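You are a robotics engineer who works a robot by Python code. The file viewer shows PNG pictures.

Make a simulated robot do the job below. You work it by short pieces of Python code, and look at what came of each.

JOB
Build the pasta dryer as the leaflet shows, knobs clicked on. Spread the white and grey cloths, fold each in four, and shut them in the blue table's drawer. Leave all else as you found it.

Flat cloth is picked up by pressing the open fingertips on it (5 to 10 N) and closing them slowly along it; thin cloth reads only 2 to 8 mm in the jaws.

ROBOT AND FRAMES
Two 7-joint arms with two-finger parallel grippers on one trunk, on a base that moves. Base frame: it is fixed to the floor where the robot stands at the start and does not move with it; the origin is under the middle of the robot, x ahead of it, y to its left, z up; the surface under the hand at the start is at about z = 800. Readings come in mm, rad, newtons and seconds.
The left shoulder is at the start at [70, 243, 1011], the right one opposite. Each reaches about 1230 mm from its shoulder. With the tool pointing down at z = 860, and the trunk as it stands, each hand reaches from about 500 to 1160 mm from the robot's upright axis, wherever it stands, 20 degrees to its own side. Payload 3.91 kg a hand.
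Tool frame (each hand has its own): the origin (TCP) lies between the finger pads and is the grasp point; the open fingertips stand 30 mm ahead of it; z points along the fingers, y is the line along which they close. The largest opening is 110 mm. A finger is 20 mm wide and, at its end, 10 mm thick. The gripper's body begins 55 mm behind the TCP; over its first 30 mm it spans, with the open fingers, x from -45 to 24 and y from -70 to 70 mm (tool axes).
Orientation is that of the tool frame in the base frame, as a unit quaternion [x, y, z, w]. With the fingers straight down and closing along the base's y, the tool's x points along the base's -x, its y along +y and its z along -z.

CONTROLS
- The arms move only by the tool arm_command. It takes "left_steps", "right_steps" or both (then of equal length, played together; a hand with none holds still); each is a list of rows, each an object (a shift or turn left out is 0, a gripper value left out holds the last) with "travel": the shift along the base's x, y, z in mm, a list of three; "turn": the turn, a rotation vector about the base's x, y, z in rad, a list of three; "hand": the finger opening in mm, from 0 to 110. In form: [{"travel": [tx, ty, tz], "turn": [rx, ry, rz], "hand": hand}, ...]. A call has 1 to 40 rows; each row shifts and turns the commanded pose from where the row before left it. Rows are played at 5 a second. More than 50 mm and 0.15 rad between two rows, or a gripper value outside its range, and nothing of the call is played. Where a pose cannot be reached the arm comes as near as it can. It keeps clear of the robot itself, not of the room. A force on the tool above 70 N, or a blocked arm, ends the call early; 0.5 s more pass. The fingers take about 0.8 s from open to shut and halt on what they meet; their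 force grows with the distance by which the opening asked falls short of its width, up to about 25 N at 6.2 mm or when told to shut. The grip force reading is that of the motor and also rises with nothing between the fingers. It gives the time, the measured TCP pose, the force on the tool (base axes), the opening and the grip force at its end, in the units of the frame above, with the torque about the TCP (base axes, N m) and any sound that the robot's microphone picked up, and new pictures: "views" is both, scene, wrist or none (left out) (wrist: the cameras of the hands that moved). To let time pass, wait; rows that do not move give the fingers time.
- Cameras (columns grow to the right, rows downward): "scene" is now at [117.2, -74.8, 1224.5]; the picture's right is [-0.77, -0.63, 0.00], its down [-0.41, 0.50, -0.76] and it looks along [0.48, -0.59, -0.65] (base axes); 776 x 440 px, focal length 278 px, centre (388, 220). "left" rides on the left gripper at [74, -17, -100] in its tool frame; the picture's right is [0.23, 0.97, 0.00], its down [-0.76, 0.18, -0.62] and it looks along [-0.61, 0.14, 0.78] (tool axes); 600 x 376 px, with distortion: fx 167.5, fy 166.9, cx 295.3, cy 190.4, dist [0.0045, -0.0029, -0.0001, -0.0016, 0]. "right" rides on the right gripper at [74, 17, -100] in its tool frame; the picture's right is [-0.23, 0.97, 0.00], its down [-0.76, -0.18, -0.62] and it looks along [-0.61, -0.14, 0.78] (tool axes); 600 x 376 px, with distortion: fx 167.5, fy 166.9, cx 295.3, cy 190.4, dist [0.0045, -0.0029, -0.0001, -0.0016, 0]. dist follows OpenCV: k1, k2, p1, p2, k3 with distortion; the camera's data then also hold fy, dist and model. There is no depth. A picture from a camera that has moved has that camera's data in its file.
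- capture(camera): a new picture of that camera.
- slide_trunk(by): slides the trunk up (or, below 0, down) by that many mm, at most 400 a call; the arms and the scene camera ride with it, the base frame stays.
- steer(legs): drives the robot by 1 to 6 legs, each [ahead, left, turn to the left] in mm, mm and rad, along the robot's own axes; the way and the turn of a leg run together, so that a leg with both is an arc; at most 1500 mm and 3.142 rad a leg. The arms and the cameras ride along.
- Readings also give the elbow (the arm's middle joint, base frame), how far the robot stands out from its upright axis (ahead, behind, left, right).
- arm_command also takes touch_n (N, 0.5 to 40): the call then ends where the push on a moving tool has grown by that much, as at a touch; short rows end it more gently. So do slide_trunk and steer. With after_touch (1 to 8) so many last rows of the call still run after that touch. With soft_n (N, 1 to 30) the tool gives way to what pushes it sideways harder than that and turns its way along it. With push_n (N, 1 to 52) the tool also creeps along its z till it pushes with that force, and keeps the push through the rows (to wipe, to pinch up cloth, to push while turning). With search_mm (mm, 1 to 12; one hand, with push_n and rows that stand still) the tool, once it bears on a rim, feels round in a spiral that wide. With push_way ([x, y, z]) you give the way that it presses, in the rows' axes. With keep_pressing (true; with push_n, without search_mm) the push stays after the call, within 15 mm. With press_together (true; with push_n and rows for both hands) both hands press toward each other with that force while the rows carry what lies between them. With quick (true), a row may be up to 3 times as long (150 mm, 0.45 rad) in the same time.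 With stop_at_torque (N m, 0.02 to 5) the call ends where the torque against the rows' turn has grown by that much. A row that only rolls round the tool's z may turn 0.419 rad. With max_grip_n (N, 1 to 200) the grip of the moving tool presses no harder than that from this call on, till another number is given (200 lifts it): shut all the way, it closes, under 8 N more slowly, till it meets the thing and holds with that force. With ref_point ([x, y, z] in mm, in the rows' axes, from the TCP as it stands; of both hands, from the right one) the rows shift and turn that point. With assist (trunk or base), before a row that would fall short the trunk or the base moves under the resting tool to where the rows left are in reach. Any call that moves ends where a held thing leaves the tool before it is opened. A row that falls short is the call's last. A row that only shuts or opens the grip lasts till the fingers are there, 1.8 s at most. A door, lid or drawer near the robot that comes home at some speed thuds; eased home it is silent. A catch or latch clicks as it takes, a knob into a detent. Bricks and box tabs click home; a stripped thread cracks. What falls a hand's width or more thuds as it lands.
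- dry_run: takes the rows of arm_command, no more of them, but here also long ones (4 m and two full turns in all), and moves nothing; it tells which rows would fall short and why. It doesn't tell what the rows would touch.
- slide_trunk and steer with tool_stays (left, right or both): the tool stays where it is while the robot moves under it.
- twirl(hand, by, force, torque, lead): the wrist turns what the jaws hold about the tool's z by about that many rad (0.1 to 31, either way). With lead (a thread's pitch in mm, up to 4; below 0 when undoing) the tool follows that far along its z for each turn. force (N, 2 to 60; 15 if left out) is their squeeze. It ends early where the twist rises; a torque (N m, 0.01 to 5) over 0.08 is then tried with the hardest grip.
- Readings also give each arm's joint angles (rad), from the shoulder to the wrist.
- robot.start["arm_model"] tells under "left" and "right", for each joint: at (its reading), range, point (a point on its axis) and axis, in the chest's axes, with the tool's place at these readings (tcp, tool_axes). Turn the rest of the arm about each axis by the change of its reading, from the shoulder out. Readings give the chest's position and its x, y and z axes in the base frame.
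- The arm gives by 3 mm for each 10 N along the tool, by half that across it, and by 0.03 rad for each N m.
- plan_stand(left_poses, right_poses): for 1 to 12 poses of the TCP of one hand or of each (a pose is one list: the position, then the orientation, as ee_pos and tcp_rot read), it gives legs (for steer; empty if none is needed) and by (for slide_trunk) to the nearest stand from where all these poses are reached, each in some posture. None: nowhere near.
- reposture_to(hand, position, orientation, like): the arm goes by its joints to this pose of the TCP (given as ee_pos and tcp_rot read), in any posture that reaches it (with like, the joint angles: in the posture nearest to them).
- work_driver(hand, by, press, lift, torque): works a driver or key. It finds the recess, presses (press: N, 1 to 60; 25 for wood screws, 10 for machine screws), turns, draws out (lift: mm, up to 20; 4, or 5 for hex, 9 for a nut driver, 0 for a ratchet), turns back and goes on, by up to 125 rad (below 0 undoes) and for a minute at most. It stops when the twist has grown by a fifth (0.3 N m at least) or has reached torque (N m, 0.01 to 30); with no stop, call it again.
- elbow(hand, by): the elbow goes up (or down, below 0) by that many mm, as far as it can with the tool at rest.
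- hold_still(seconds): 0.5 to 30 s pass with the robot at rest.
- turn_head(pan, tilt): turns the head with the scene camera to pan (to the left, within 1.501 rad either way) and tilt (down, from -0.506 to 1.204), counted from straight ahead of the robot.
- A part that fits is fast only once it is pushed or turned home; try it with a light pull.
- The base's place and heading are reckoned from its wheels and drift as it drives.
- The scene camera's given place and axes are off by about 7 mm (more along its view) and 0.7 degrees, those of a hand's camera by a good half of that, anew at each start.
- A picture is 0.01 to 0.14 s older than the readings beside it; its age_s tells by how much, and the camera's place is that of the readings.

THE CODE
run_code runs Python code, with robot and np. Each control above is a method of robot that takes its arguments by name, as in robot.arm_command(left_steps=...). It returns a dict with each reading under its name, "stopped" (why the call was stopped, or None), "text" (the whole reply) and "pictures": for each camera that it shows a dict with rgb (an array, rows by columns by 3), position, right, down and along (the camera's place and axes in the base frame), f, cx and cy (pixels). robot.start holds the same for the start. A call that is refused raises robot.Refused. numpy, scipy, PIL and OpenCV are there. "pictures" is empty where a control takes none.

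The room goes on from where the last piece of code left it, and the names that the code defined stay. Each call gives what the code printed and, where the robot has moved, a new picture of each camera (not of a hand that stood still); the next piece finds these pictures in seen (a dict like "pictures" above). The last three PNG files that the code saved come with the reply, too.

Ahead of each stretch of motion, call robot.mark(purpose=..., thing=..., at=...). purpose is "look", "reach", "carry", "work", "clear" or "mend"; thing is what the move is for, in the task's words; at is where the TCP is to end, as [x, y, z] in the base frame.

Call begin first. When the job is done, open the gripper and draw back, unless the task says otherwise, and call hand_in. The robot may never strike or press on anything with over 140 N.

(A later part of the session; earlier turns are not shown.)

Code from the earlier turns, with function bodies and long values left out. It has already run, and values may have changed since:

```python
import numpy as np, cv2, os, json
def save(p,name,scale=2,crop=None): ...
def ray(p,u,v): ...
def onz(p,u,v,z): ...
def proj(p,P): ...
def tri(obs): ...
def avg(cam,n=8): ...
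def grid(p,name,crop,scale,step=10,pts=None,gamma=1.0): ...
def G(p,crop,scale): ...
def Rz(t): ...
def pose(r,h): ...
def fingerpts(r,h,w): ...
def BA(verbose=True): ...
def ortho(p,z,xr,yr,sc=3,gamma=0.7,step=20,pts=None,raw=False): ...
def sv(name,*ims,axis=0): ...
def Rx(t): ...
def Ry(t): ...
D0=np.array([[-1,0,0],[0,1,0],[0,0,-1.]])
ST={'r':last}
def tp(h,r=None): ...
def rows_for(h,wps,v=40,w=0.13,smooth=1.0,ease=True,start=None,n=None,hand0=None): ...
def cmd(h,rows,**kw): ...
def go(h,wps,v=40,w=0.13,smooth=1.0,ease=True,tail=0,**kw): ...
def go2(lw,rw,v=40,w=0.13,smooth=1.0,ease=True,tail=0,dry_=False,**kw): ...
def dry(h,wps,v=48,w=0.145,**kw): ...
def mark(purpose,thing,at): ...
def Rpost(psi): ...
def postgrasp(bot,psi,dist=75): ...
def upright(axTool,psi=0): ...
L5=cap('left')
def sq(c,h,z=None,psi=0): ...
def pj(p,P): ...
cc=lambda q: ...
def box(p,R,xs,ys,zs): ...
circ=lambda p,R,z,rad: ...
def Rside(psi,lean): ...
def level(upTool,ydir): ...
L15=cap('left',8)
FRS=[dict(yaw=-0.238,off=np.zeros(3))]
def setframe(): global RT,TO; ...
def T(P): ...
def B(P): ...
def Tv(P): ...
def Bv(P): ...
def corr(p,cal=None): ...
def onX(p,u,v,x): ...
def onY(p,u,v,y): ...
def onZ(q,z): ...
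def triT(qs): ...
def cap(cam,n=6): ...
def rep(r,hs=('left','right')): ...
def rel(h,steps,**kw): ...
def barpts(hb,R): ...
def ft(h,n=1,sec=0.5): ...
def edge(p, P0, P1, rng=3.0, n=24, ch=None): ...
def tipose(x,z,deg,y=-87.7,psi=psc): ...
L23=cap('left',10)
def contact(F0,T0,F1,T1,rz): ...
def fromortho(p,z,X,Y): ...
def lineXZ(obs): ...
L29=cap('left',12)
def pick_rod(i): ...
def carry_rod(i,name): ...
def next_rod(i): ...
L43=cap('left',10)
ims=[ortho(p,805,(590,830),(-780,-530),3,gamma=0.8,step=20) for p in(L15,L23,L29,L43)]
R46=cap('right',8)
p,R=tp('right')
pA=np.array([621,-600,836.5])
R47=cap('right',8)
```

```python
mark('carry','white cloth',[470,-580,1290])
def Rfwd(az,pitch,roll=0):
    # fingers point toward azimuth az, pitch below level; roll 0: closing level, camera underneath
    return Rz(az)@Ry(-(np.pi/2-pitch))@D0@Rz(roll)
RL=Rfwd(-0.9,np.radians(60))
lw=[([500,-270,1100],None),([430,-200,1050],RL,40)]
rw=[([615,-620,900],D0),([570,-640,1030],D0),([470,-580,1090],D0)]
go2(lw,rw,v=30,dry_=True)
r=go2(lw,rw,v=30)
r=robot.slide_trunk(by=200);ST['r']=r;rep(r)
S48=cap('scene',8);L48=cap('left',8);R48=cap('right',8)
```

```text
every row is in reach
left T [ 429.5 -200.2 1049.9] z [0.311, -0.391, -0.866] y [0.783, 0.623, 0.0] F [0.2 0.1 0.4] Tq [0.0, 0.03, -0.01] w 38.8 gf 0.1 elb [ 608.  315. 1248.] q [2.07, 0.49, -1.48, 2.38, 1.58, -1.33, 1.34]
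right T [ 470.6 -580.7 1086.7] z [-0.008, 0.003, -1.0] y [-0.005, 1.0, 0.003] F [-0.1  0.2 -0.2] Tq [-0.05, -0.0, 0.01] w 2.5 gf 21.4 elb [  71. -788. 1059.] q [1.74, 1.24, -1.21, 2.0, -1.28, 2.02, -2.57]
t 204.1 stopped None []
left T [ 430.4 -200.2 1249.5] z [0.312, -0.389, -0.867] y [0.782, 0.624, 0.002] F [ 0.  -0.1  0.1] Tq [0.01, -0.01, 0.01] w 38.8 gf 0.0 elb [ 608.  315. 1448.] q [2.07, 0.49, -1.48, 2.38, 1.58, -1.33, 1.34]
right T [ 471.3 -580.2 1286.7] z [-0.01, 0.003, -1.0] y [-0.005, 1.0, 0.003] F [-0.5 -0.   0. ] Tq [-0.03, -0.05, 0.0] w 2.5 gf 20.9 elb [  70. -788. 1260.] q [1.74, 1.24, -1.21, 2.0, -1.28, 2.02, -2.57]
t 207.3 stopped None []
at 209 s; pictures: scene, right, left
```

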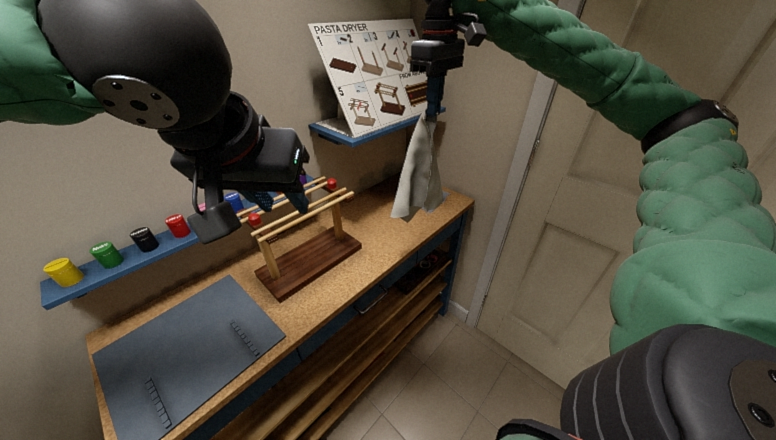

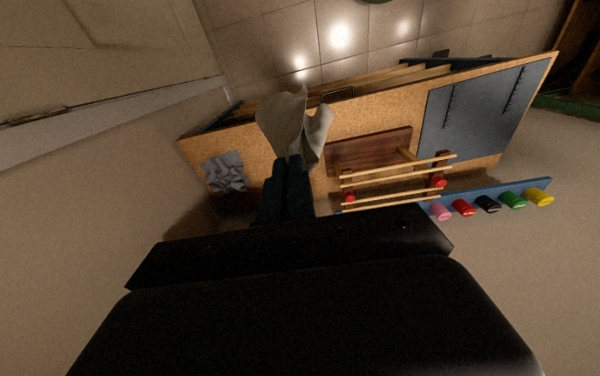

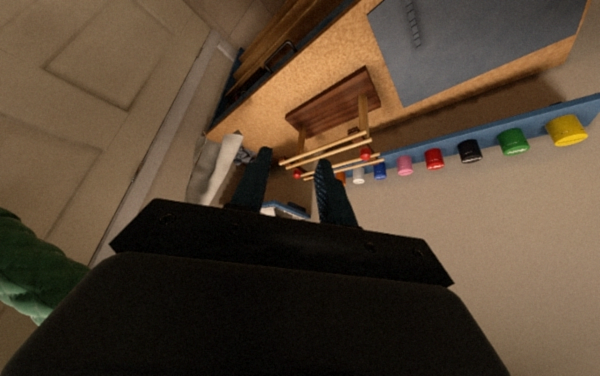

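```python
S48=cap('scene',12);L48=cap('left',12);R48=cap('right',12)
grid(S48,'a.png',(370,100,470,240),8,10,gamma=0.6)
grid(L48,'b.png',(170,115,270,220),10,10,gamma=0.5)
grid(R48,'c.png',(235,70,355,190),9,10,gamma=0.5)
```

```text
at 209 s; pictures: a.png, b.png, c.png
```

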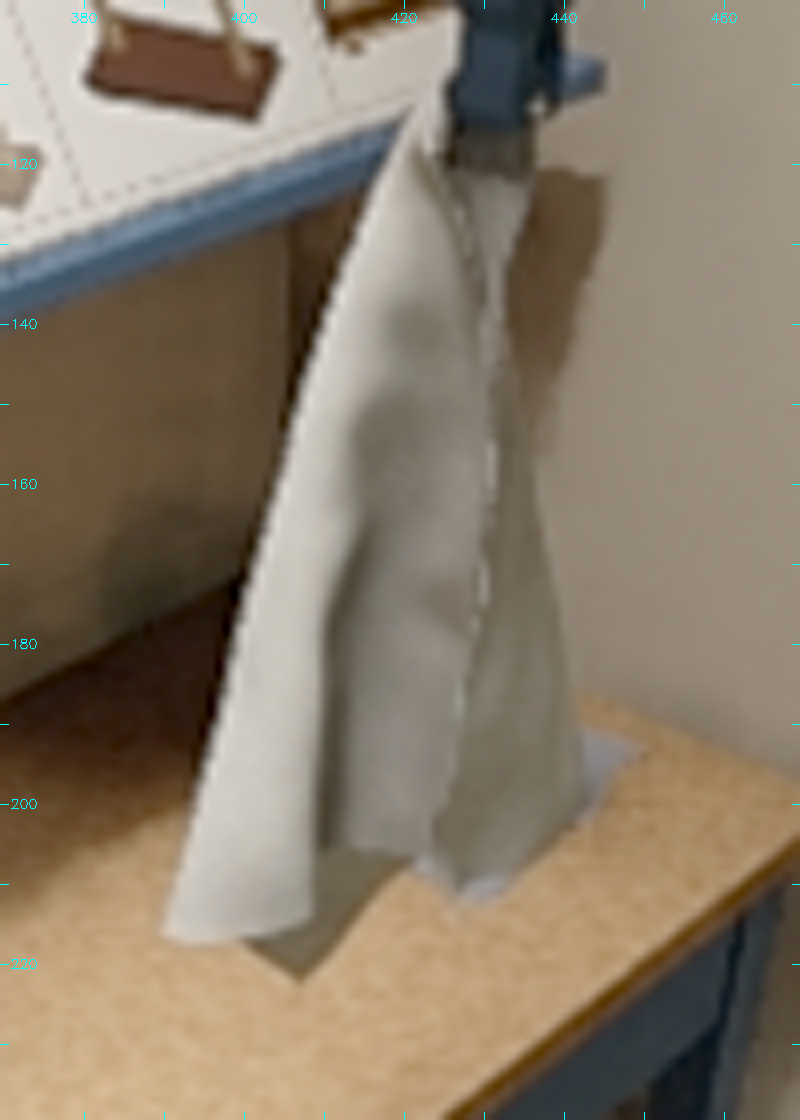

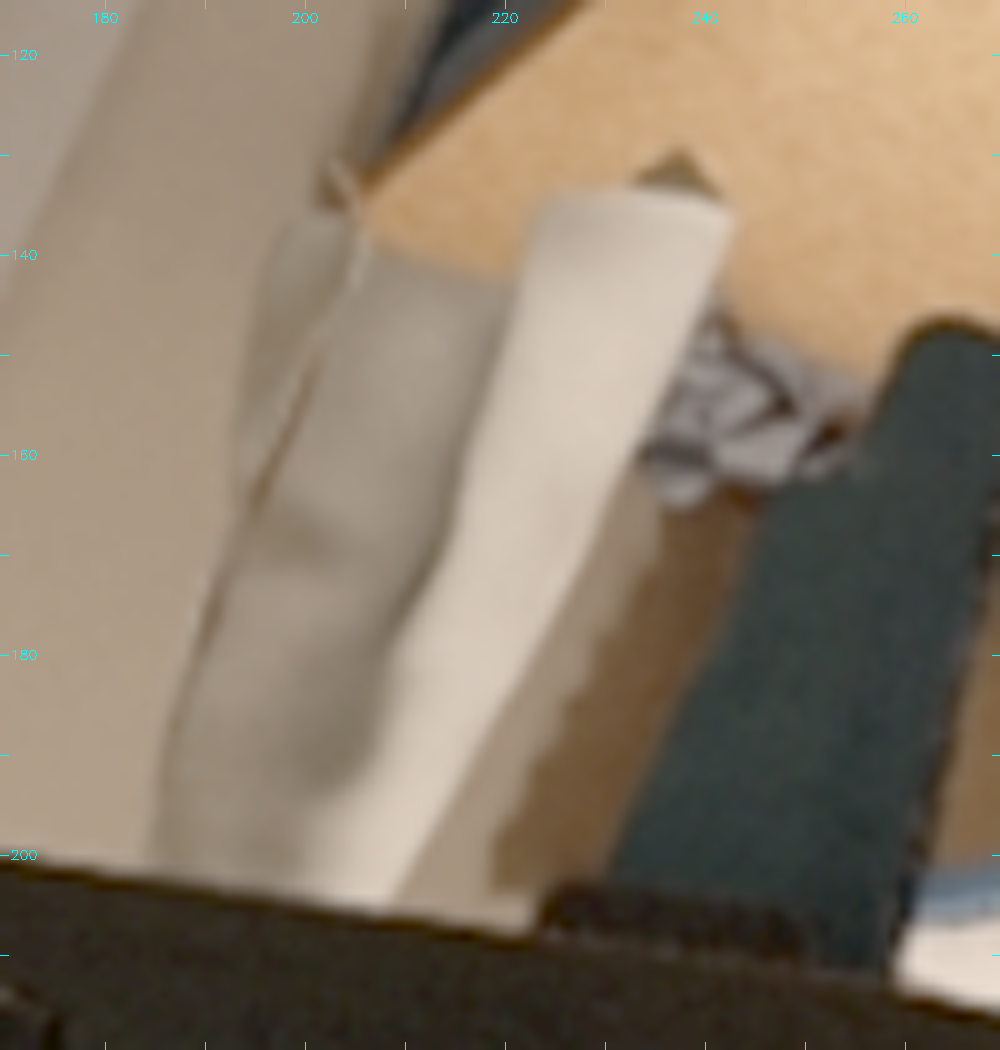

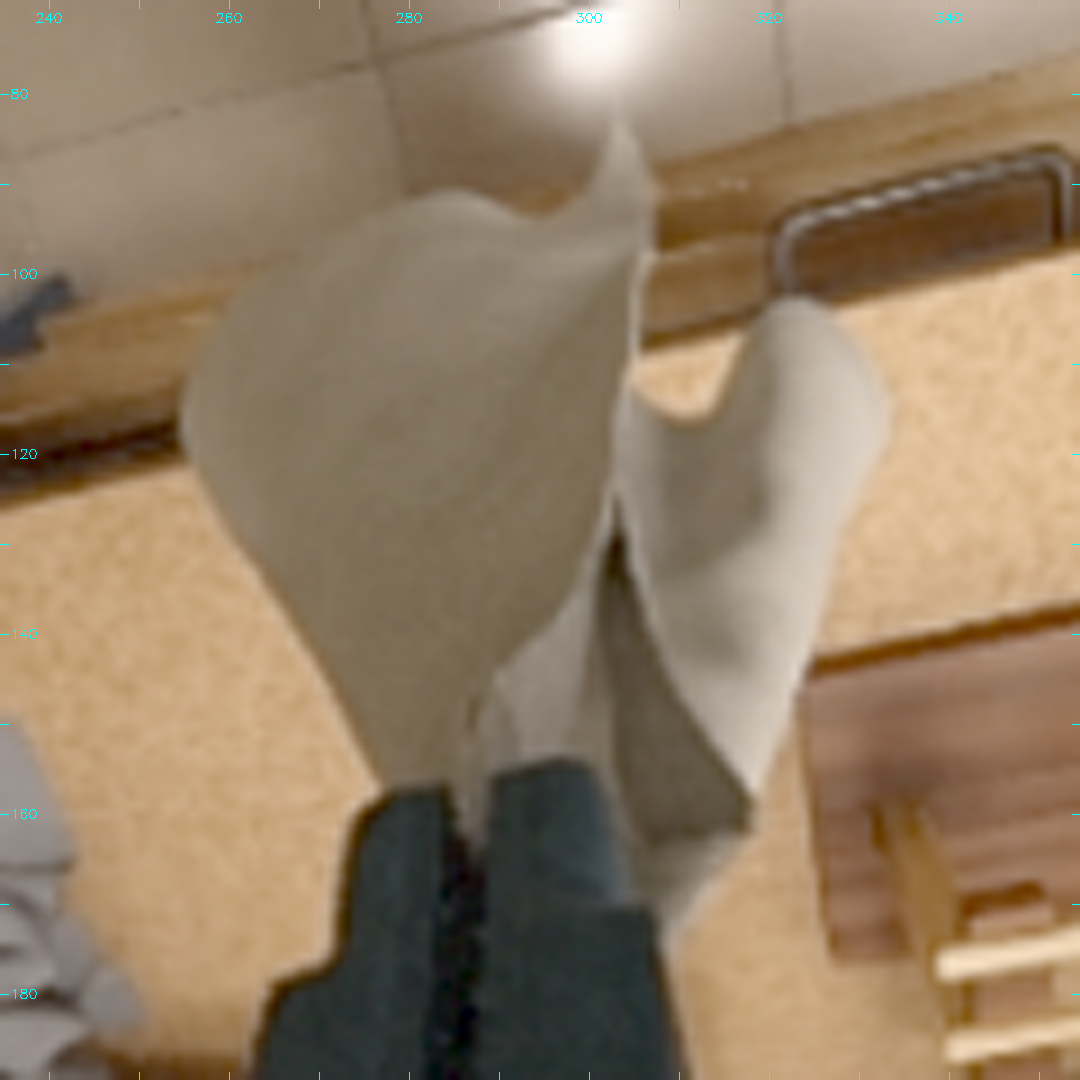

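```python
s=G(S48,(370,100),8);l=G(L48,(170,115),10);m=G(R48,(235,70),9)
print('B',triT([l(335,158),m(620,112)]),triT([l(335,158),m(620,112),s(455,885)]))
print('D',triT([l(368,238),m(630,385)]),triT([l(368,238),m(630,385),s(420,860)]))
print('C',triT([l(683,148),s(300,980)]))
Bp=triT([l(335,158),m(620,112)])[0];print(pj(S48,Bp),(pj(S48,Bp)-[370,100]+0.5)*8)
```

```text
B (array([ 436. , -549.8, 1022.9]), [array([-0.5, -0.3]), array([0.2, 0.7])]) (array([ 437.4, -548.7, 1031.8]), [array([-0.8,  2.6]), array([1.2, 2.1]), array([0.8, 3.2])])
D (array([ 467.6, -558.9, 1036.2]), [array([5.2, 3.9]), array([-2.2, -8.3])]) (array([ 466.4, -560.2, 1034. ]), [array([4.8, 3.1]), array([-3. , -9.1]), array([-1.2, -0.9])])
C (array([ 542. , -600.1,  917.4]), [array([-0.1,  0.7]), array([-0.1,  0.8])])
[427.6 216.3] [464.6 934.2]
at 209 s; pictures: none, as the robot has not moved
```

```python
def rbase(r=None):
    x,y,h=(r or ST['r'])['robot x, y, heading'];return T([x,y,0]),h-FRS[-1]['yaw']
def RF(x,y,z):
    o,h=rbase();return o+Rz(h)@np.array([x,y,z])
def toRF(P):
    o,h=rbase();return (np.array(P)-o)@Rz(h)
o,hd=rbase();print(o,hd)
RRc=Rz(hd-np.radians(45))@D0
RLc=Rfwd(hd-np.radians(75),np.radians(20))
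lw=[(RF(470,130,1200),None),(RF(470,90,1080),RLc,45)]
rw=[(RF(520,-300,1290),None),(RF(500,-160,1290),RRc)]
go2(lw,rw,v=25,w=0.1,dry_=True)
mark('carry','white cloth',RF(500,-160,1290))
r=go2(lw,rw,v=25,w=0.1)
print(r['stands out'],toRF(T(r['right_elbow'])),toRF(T(r['left_elbow'])))
```

```text
[-3.5 -3.3  0. ] -0.267
left hand would fall short: row 6, 7, 8, 9, 10, 11, 12, 13, 14, 15, 16, 17, 18, 19, 20 (row 6: joint 4 at its end (1 is at the shoulder); short by 11.0 mm and 0.0 rad; the last pose is in reach with the trunk moved by 150.0 mm; with assist the robot looks for a place from which the rows are in reach)
left T [ 461.7  -85.6 1222.6] z [0.308, -0.385, -0.87] y [0.782, 0.623, 0.0] F [0.1 0.5 0.1] Tq [-0.06, 0.02, -0.02] w 38.8 gf 0.1 elb [ 581.  457. 1393.] q [2.02, 0.77, -1.5, 2.52, 1.59, -1.32, 1.19]
right T [ 428.6 -461.8 1291.3] z [-0.008, 0.003, -1.0] y [-0.005, 1.0, 0.003] F [-0.3  0.3 -0.4] Tq [-0.07, -0.03, 0.0] w 2.5 gf 20.9 elb [  94. -781. 1288.] q [1.86, 1.18, -1.27, 2.2, -1.13, 1.95, -2.29]
t 211.1 stopped None ['left hand out of reach, approached as far as the arm can: row 6 (row 6: joint 4 at its end (1 is at the shoulder); short by 11.0 mm and 0.0 rad)']
[600.0, 270.0, 670.0, 820.0] [ 298.9 -724.5 1288. ] [ 442.1  597.8 1393. ]
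at 211 s; pictures: scene, right, left
```

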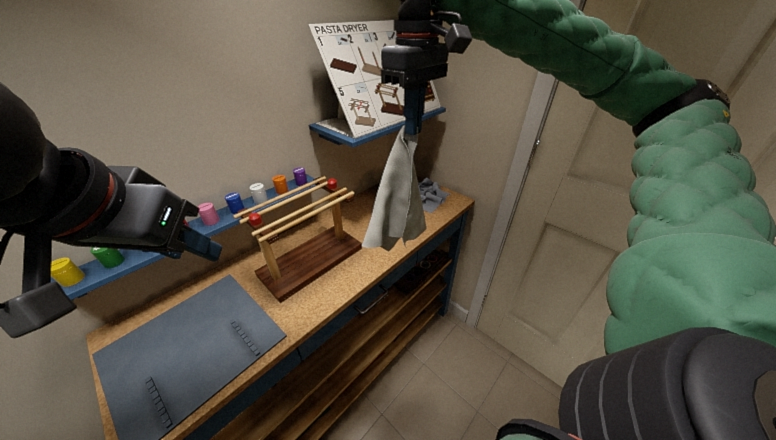

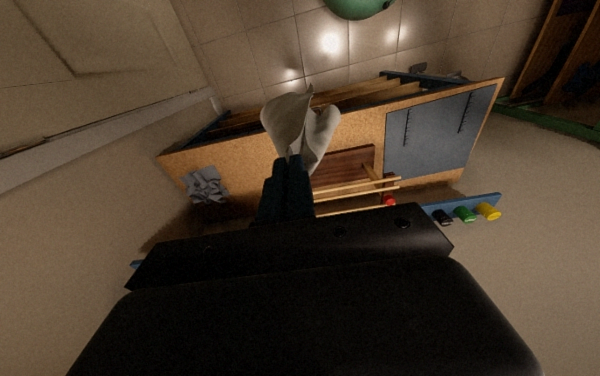

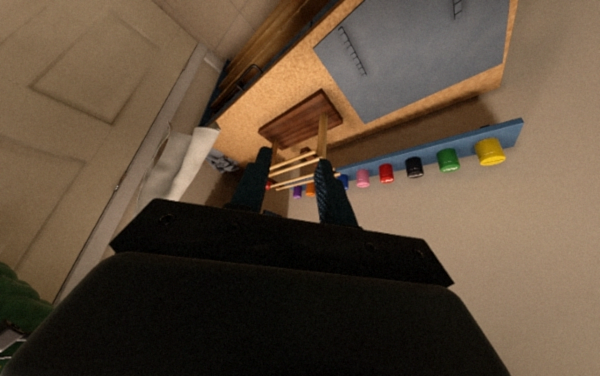

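```python
def go2(lw,rw,v=40,w=0.13,smooth=1.0,ease=True,tail=0,dry_=False,**kw):
    n=max(len(rows_for('left',lw,v,w,smooth,ease)),len(rows_for('right',rw,v,w,smooth,ease)))
    a=rows_for('left',lw,v,w,smooth,ease,n=n)+[{}]*tail;b=rows_for('right',rw,v,w,smooth,ease,n=n)+[{}]*tail
    t=robot.dry_run(left_steps=a,right_steps=b)['text']
    if dry_ or 'every row is in reach' not in t:
        print(len(a),t)
        if not dry_: raise RuntimeError('dry run failed')
        return
    r=robot.arm_command(left_steps=a,right_steps=b,**kw);ST['r']=r;rep(r);return r
def go(h,wps,v=40,w=0.13,smooth=1.0,ease=True,tail=0,**kw):
    rows=rows_for(h,wps,v,w,smooth,ease)+[{}]*tail
    t=robot.dry_run(**{h+'_steps':rows})['text']
    if 'every row is in reach' not in t: print(len(rows),t);raise RuntimeError('dry run failed')
    return cmd(h,rows,**kw)
r=go('right',[(RF(505,-200,1290),RRc)],v=25,w=0.11)
print(r['stands out'],toRF(T(r['right_elbow'])),toRF(T(r['left_elbow'])))
```

```text
right T [ 431.2 -331.4 1288.8] z [-0.001, -0.002, -1.0] y [0.87, 0.492, -0.002] F [-0.4  0.4 -0.5] Tq [-0.07, -0.05, 0.04] w 2.5 gf 21.0 elb [ 182. -745. 1349.] q [1.98, 0.98, -1.38, 2.28, -1.05, 1.81, -0.97]
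t 218.1 stopped None []
[560.0, 270.0, 670.0, 760.0] [ 374.5 -666.7 1349. ] [ 442.6  597.  1394. ]
at 218 s; pictures: scene, right
```

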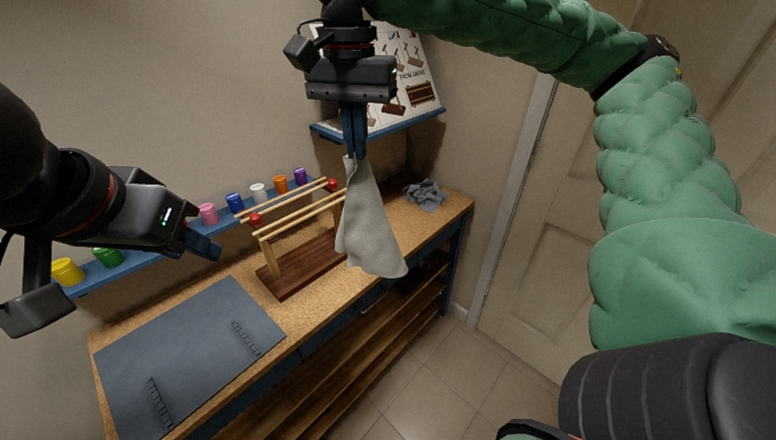

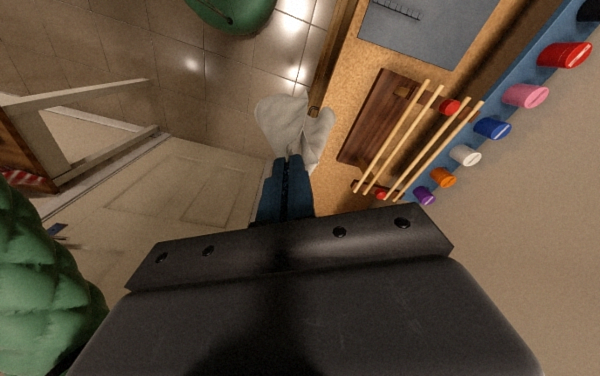

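```python
mark('carry','white cloth',[330,630,1290])
r=robot.steer(legs=[[110,193,1.567]]);ST['r']=r;rep(r);print(rbase(),r['stands out'])
r=robot.turn_head(pan=-0.1,tilt=0.72);ST['r']=r
S49=cap('scene',10);L49=cap('left',10);R49=cap('right',10)
```

```text
left T [  81.8  662.4 1222.8] z [0.384, 0.309, -0.87] y [-0.628, 0.778, -0.002] F [0.  0.3 0.2] Tq [-0.03, 0.01, -0.02] w 38.8 gf 0.1 elb [-459.  778. 1394.] q [2.02, 0.77, -1.5, 2.52, 1.59, -1.32, 1.19]
right T [ 327.8  633.2 1288.9] z [0.008, 0.001, -1.0] y [-0.501, 0.865, -0.003] F [-0.  -0.3 -0.4] Tq [0.04, -0.01, -0.03] w 2.5 gf 21.2 elb [ 745.  387. 1349.] q [1.98, 0.98, -1.38, 2.28, -1.05, 1.81, -0.97]
t 223.2 stopped None ['cut short: leg 1']
(array([  1.5, 197.9,   0. ]), 1.309) [560.0, 270.0, 680.0, 750.0]
at 228 s; pictures: scene, right, left
```

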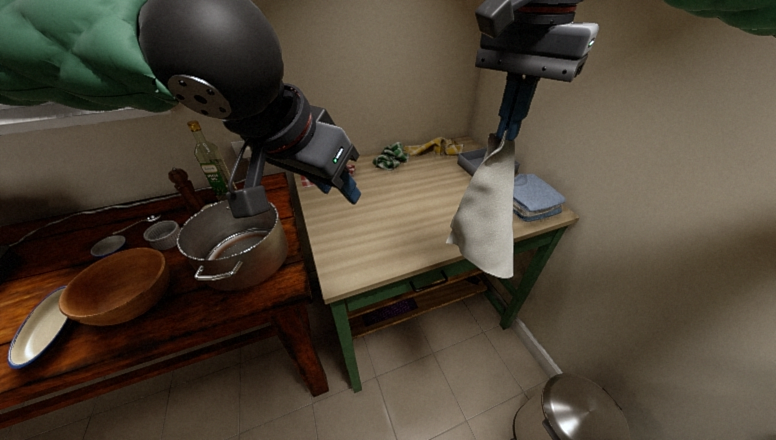

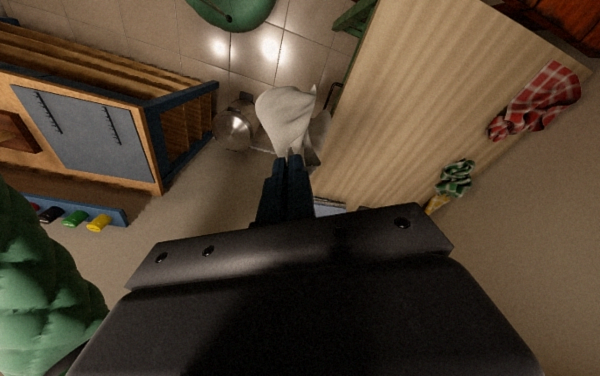

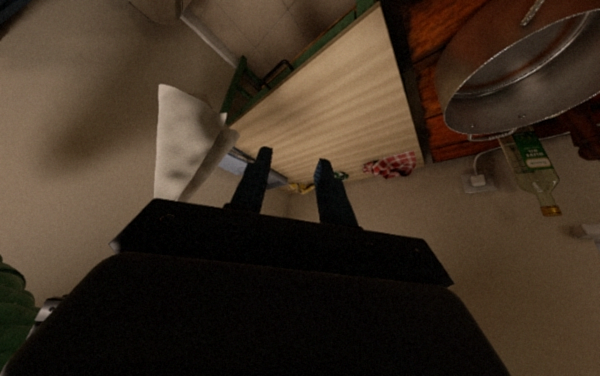

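```python
print(r['text'][-300:])
S49=cap('scene',12);L49=cap('left',12);R49=cap('right',12)
grid(S49,'a.png',(430,120,540,290),6,10,gamma=0.6)
grid(L49,'b.png',(140,70,260,210),8,10,gamma=0.45)
grid(R49,'c.png',(240,70,350,180),10,10,gamma=0.5)
print('table FL corner',triT([(S49,324.5,298),(L49,380,1)]))
```

```text
.0, 1349.0]
trunk travel left (down, up): [-656.0, 284.0]
robot x, y, heading: [48.2, 191.8, 1.071]
stands out: [560.0, 270.0, 670.0, 760.0]
chest position: [53.3, 200.8, 1210.3]
chest axes: [[0.4777, 0.8785, -0.0076], [-0.8785, 0.4777, 0.0008], [0.0044, 0.0063, 1.0]]
head pan, tilt: [-0.099, 0.721]
table FL corner (array([ 23. , 765.2, 822.1]), [array([-1.5,  0.8]), array([-2.2,  2.4])])
at 228 s; pictures: a.png, b.png, c.png
```

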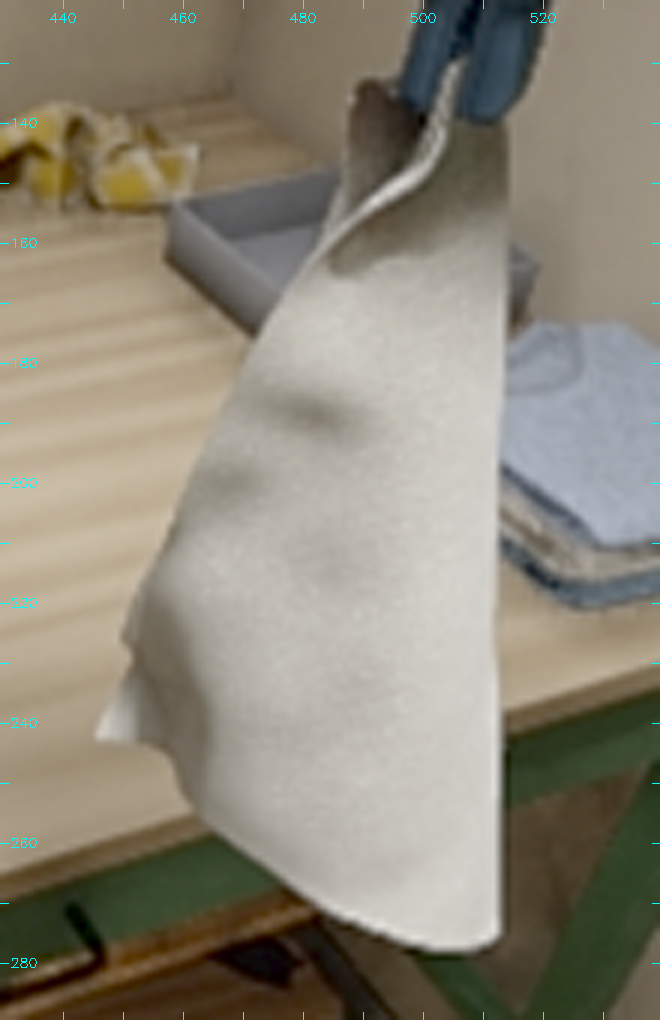

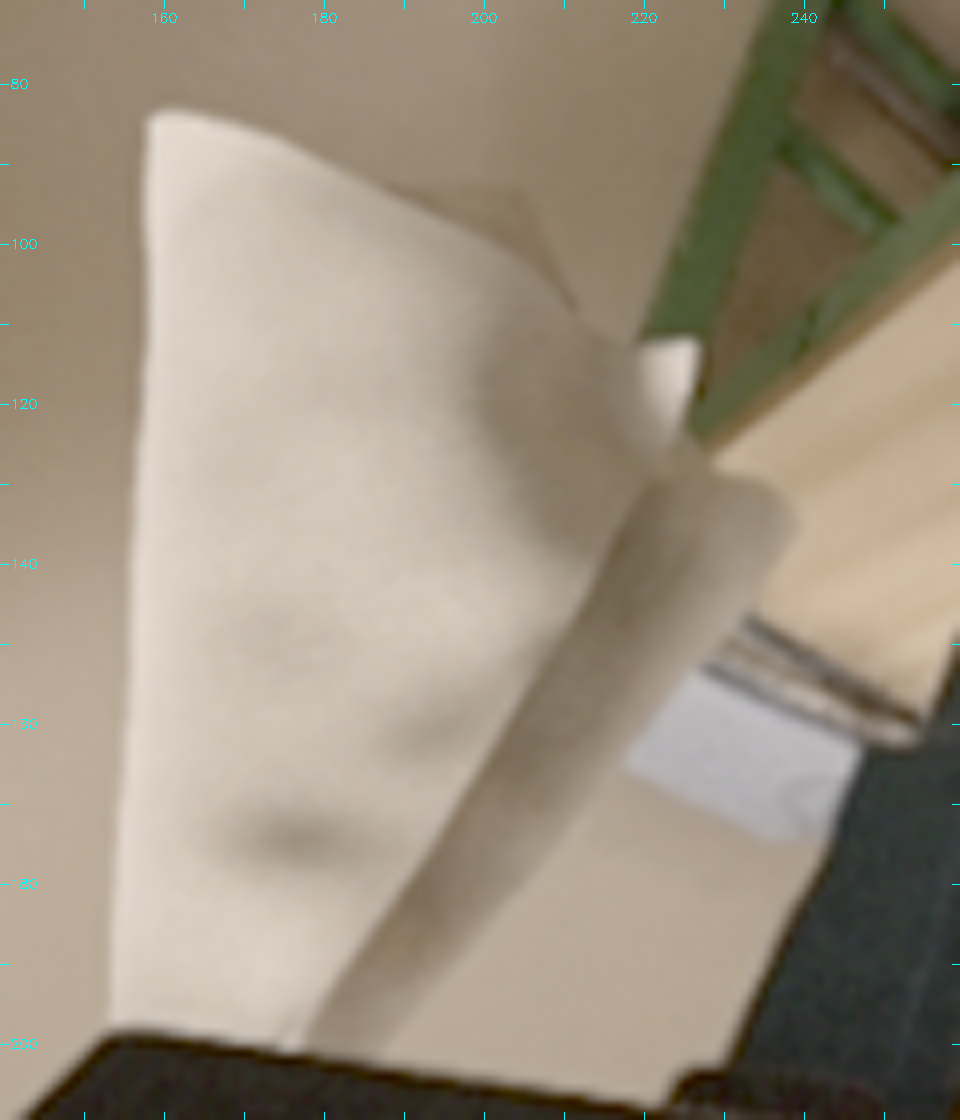

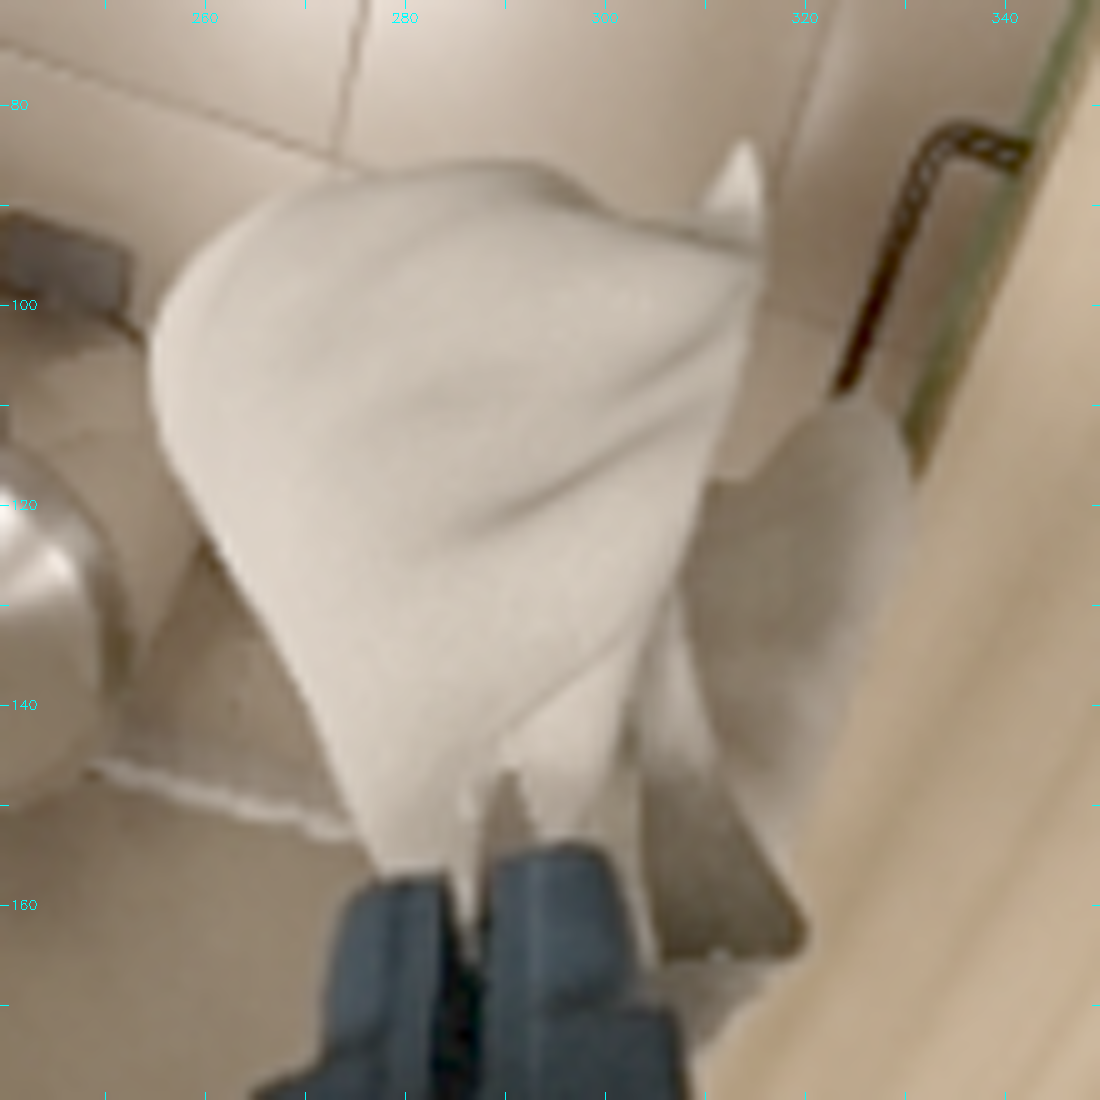

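```python
s=G(S49,(430,120),6);l=G(L49,(140,70),8);m=G(R49,(240,70),10)
for n,o in dict(B=[s(95,740),l(700,338),m(746,138)],Bsl=[s(95,740),l(700,338)],Blr=[l(700,338),m(746,138)],bot=[s(160,745),l(635,343),m(700,215)],side=[s(130,662),l(682,430),m(760,255)],side2=[s(122,635),l(655,480),m(755,275)],lobe=[s(497,938),l(150,115),m(150,370)],lobe2=[l(800,515),m(900,440)]).items():
    X,e=triT(o);print(n,X,toRF(X),e)
print(toRF(tp('right')[0]))
```

```text
B [ 282.8  662.7 1027.1] [ 521.9 -151.2 1027.1] [array([0. , 0.3]), array([-0.6, -0.2]), array([0.8, 0. ])]
Bsl [ 283.6  664.2 1025.9] [ 523.5 -151.7 1025.9] [array([-0. ,  0.1]), array([0. , 0.1])]
Blr [ 283.   662.6 1026.3] [ 521.8 -151.5 1026.3] [array([-0.6, -0.4]), array([0.7, 0.1])]
bot [ 299.7  655.8 1025.9] [ 519.6 -169.4 1025.9] [array([-1.7, -0. ]), array([0. , 0.4]), array([-1.4,  1.1])]
side [ 296.7  670.3 1046.4] [ 532.8 -162.7 1046.4] [array([-0.2,  2.1]), array([-1. ,  1.5]), array([ 1.5, -0. ])]
side2 [ 295.1  668.6 1062.5] [ 530.8 -161.6 1062.5] [array([2. , 1.3]), array([-0.3,  0.8]), array([ 2.5, -1.6])]
lobe [ 363.9  560.7 1004.1] [ 444.3 -256.  1004.1] [array([-3. ,  1.7]), array([-1.6,  1.3]), array([-0.1,  1.6])]
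lobe2 [ 322.6  713.8 1022.3] [ 581.5 -176.5 1022.3] [array([-1. , -0.7]), array([1.2, 0.1])]
[ 504.5 -204.4 1288.8]
at 228 s; pictures: none, as the robot has not moved
```

```python
o,hd=rbase()
RLb=Rfwd(hd-np.radians(98),np.radians(15))
tipB=RF(521,-173,1037);gB=tipB-30*RLb[:,2]
mark('reach','white cloth',gB)
r=go('left',[(RF(530,0,1150),Rfwd(hd-np.radians(65),np.radians(40)),40),(gB-52*RLb[:,2],RLb,40)],v=30,tail=1)
L50=cap('left',10);S50=cap('scene',10);R50=cap('right',10)
grid(L50,'a.png',(230,60,370,220),7,10,gamma=0.5,pts=pj(L50,np.array([RF(522,-151.3,1026.5),tipB])))
grid(R50,'c.png',(250,30,370,160),8,10,gamma=0.5,pts=pj(R50,np.array([RF(522,-151.3,1026.5),tipB])))
```

```text
left T [ 231.4  687.7 1057.3] z [0.89, -0.379, -0.255] y [0.39, 0.921, -0.006] F [-0.9 -0.3  0.7] Tq [0.05, 0.05, 0.08] w 38.8 gf 0.1 elb [-438.  813. 1111.] q [1.33, 0.74, -1.53, 2.26, 1.97, -0.34, -0.65]
t 231.4 stopped None []
at 232 s; pictures: scene, left, a.png, c.png
```

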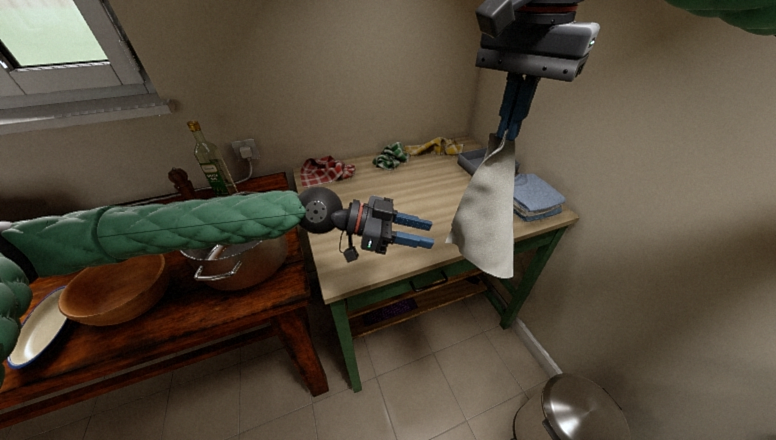

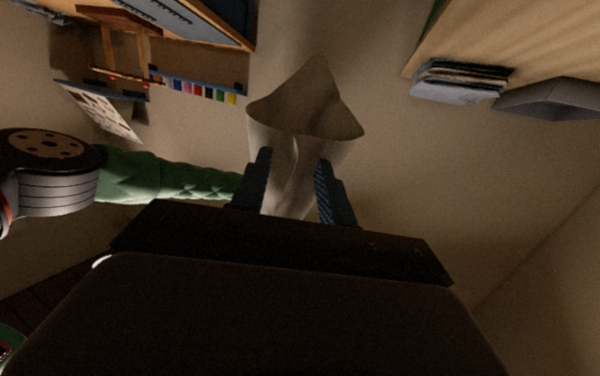

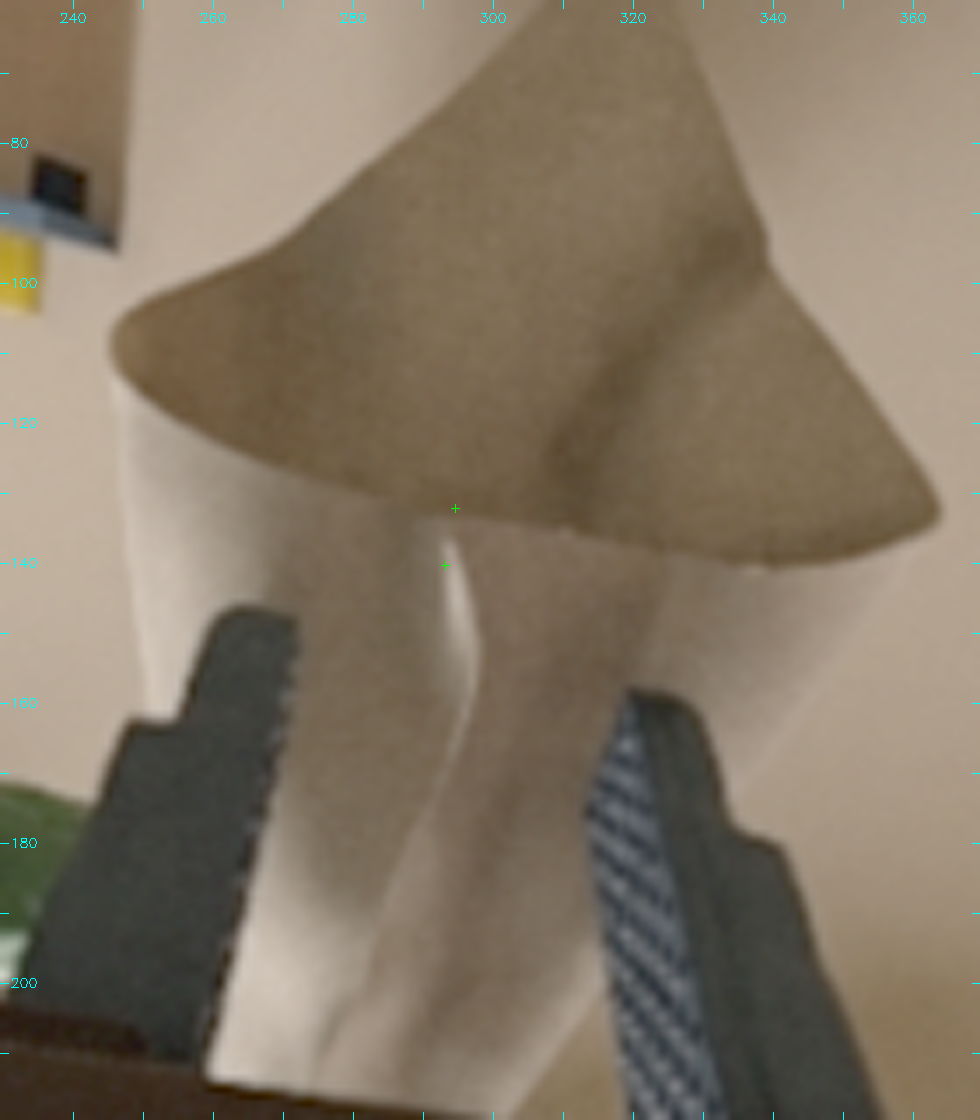

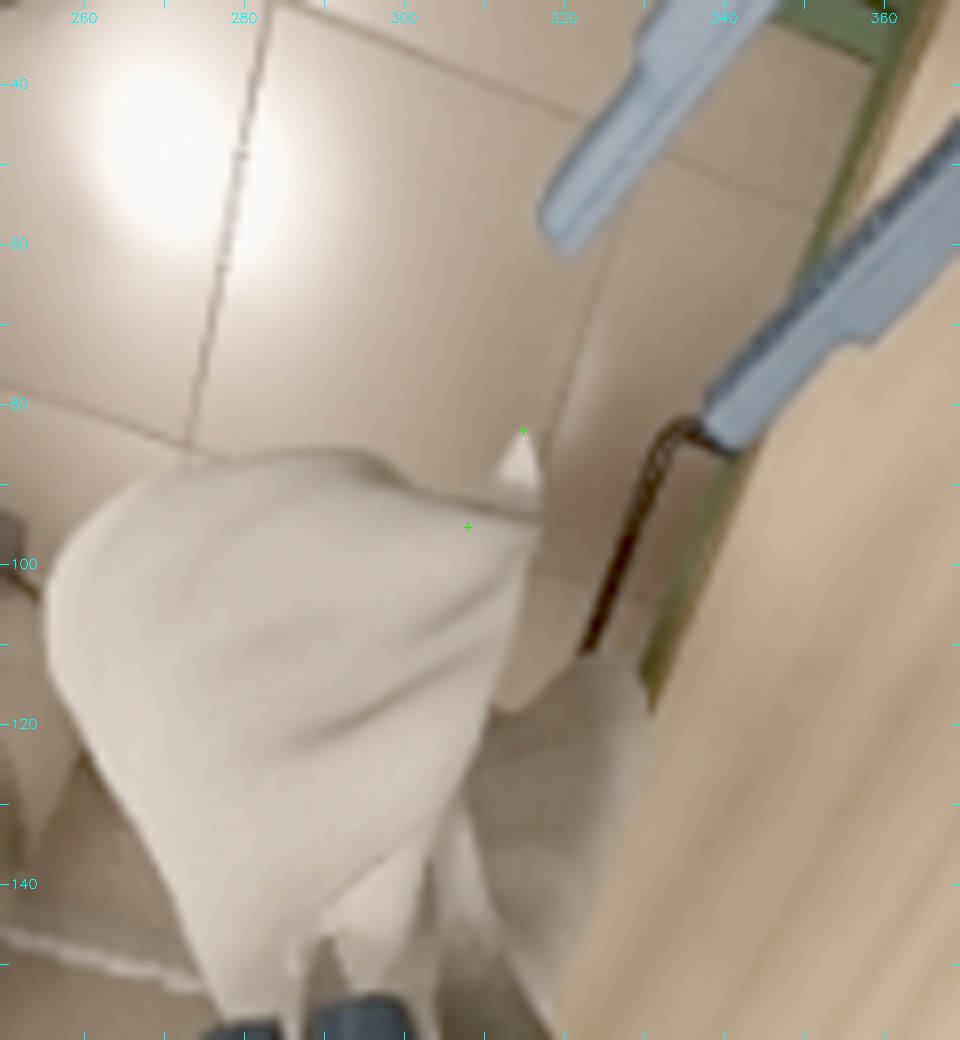

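```python
rows=rows_for('left',[(gB+[0,0,2],RLb,36)],v=18)+[{'hand':18},{'hand':0},{},{}]
r=cmd('left',rows)
L51=cap('left',10);S51=cap('scene',10);R51=cap('right',10)
grid(L51,'a.png',(230,90,370,230),7,10,gamma=0.5)
grid(R51,'c.png',(250,40,370,170),8,10,gamma=0.5)
grid(S51,'b.png',(400,190,520,290),8,10,gamma=0.6)
```

```text
left T [ 277.2  668.3 1046.9] z [0.888, -0.377, -0.264] y [0.392, 0.92, 0.003] F [-0.8 -0.1  0.5] Tq [0.03, 0.04, 0.05] w 2.0 gf 25.0 elb [-383.  839. 1140.] q [1.42, 0.64, -1.65, 2.23, 1.84, -0.23, -0.5]
t 234.1 stopped None []
at 235 s; pictures: scene, left, a.png, c.png, b.png
```

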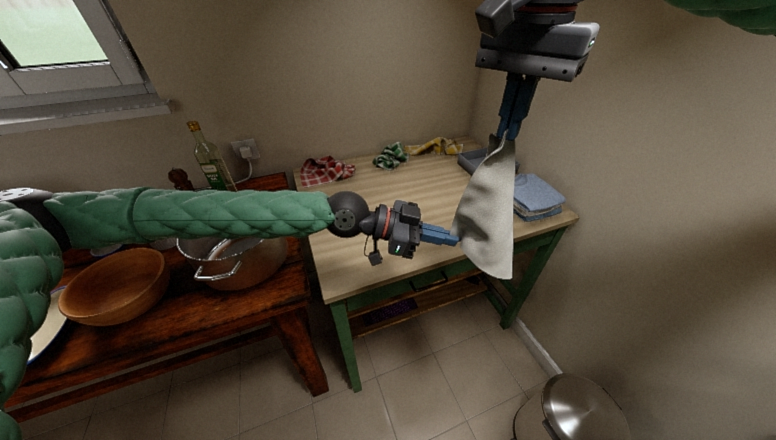

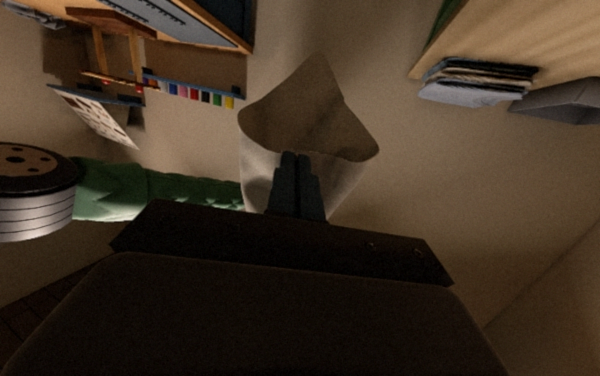

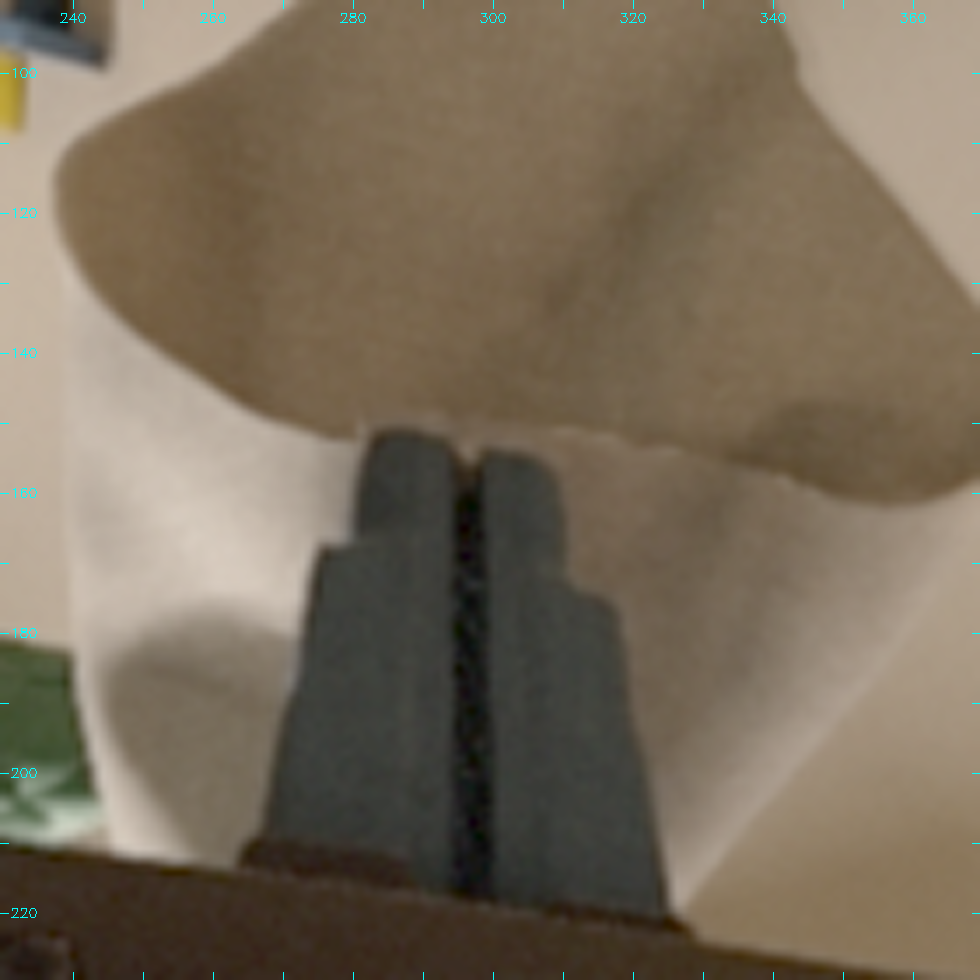

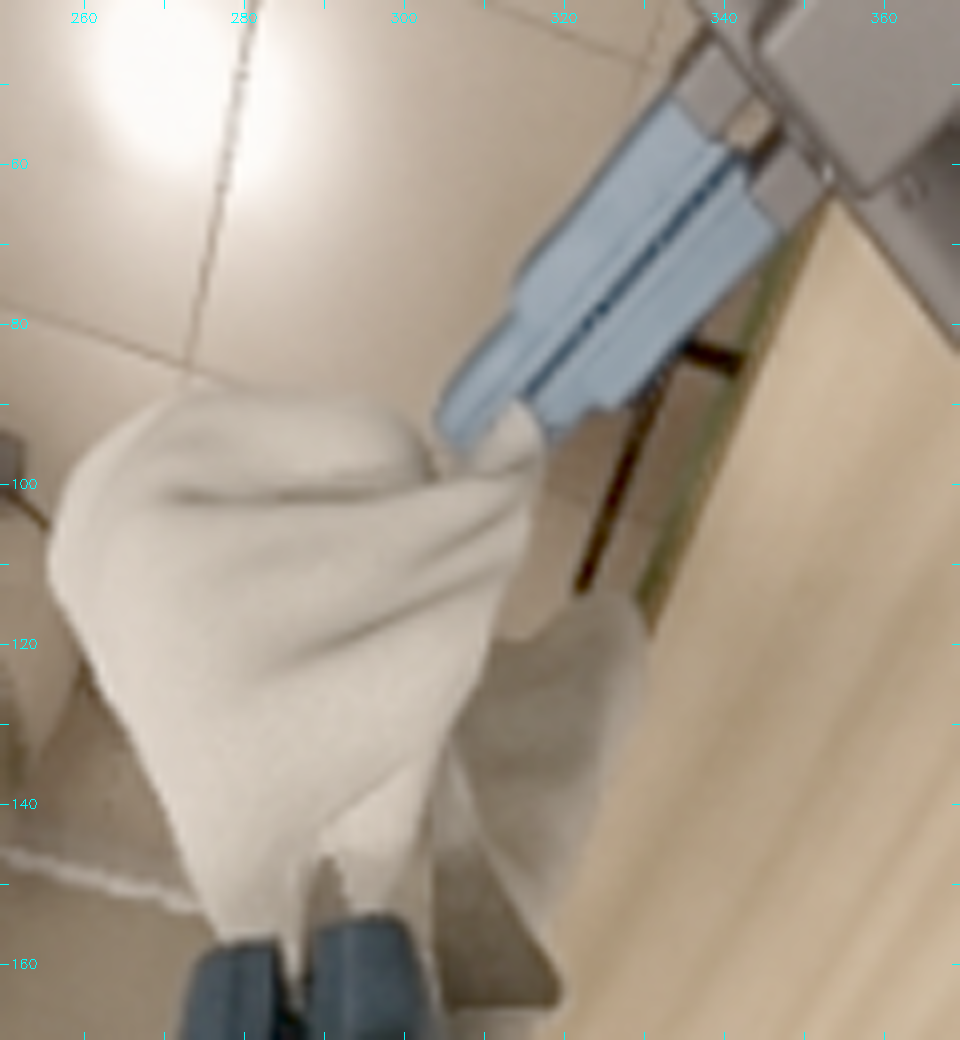

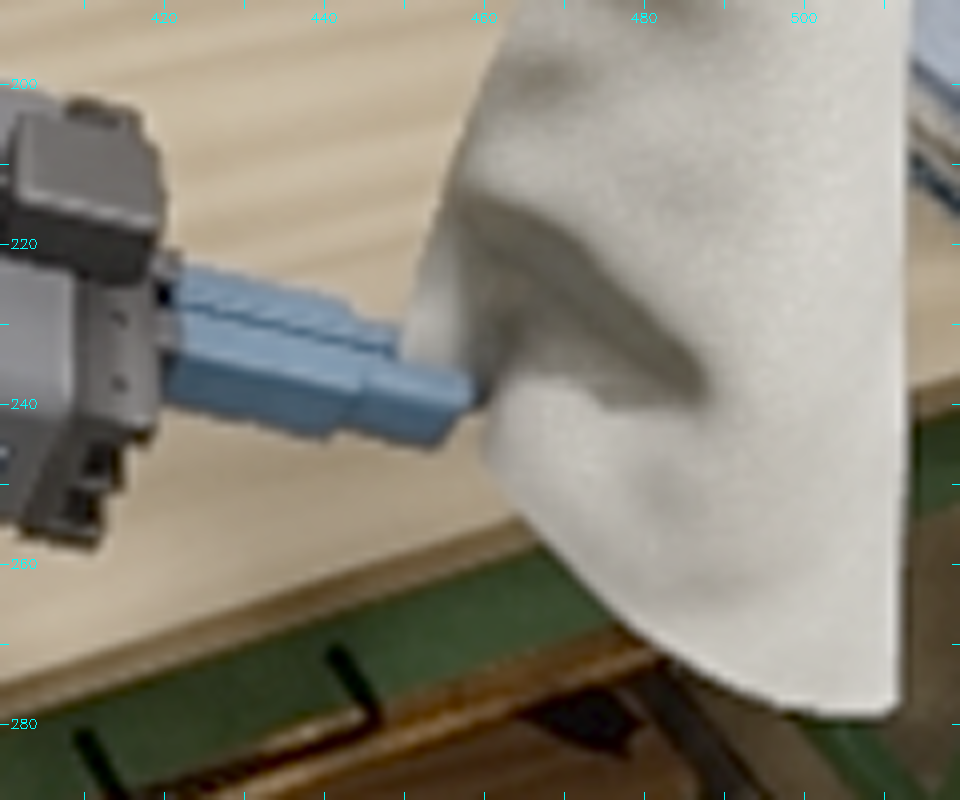

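```python
def tip(P,R): return np.array(P,float)-30*R[:,2]
def tips(h):
    p,R=tp(h);return p+30*R[:,2]
RLs=D0.copy();RRs=Rz(-np.pi/2)@D0
RLm=Rfwd(-0.2,np.radians(52));RRm=Rz(np.radians(-35))@D0
lw=[(tip([215,680,1085],RLm),RLm),(tip([180,690,1150],RLs),RLs)]
rw=[(tip([365,660,1205],RRm),RRm),(tip([392,690,1150],RRs),RRs)]
mark('work','white cloth',tip([180,690,1150],RLs))
r=go2(lw,rw,v=20,w=0.11,tail=2)
S52=cap('scene',10);L52=cap('left',10);R52=cap('right',10)
grid(S52,'a.png',(330,130,600,380),5,10,gamma=0.7)
```

```text
left T [ 179.5  688.6 1180.4] z [0.006, 0.003, -1.0] y [0.006, 1.0, 0.003] F [0.1 0.3 0.3] Tq [-0.02, 0.03, -0.03] w 2.0 gf 25.3 elb [-294.  754. 1539.] q [2.3, 0.41, -1.94, 2.18, 2.11, -1.19, 0.23]
right T [ 391.3  689.6 1179.4] z [-0.004, -0.002, -1.0] y [1.0, -0.0, -0.004] F [-0.2 -0.3 -0.2] Tq [0.02, -0.06, 0.03] w 2.5 gf 21.5 elb [ 762.  351. 1330.] q [2.0, 1.06, -1.69, 2.24, -1.26, 1.64, 0.92]
t 240.0 stopped None []
at 241 s; pictures: scene, right, left, a.png
```

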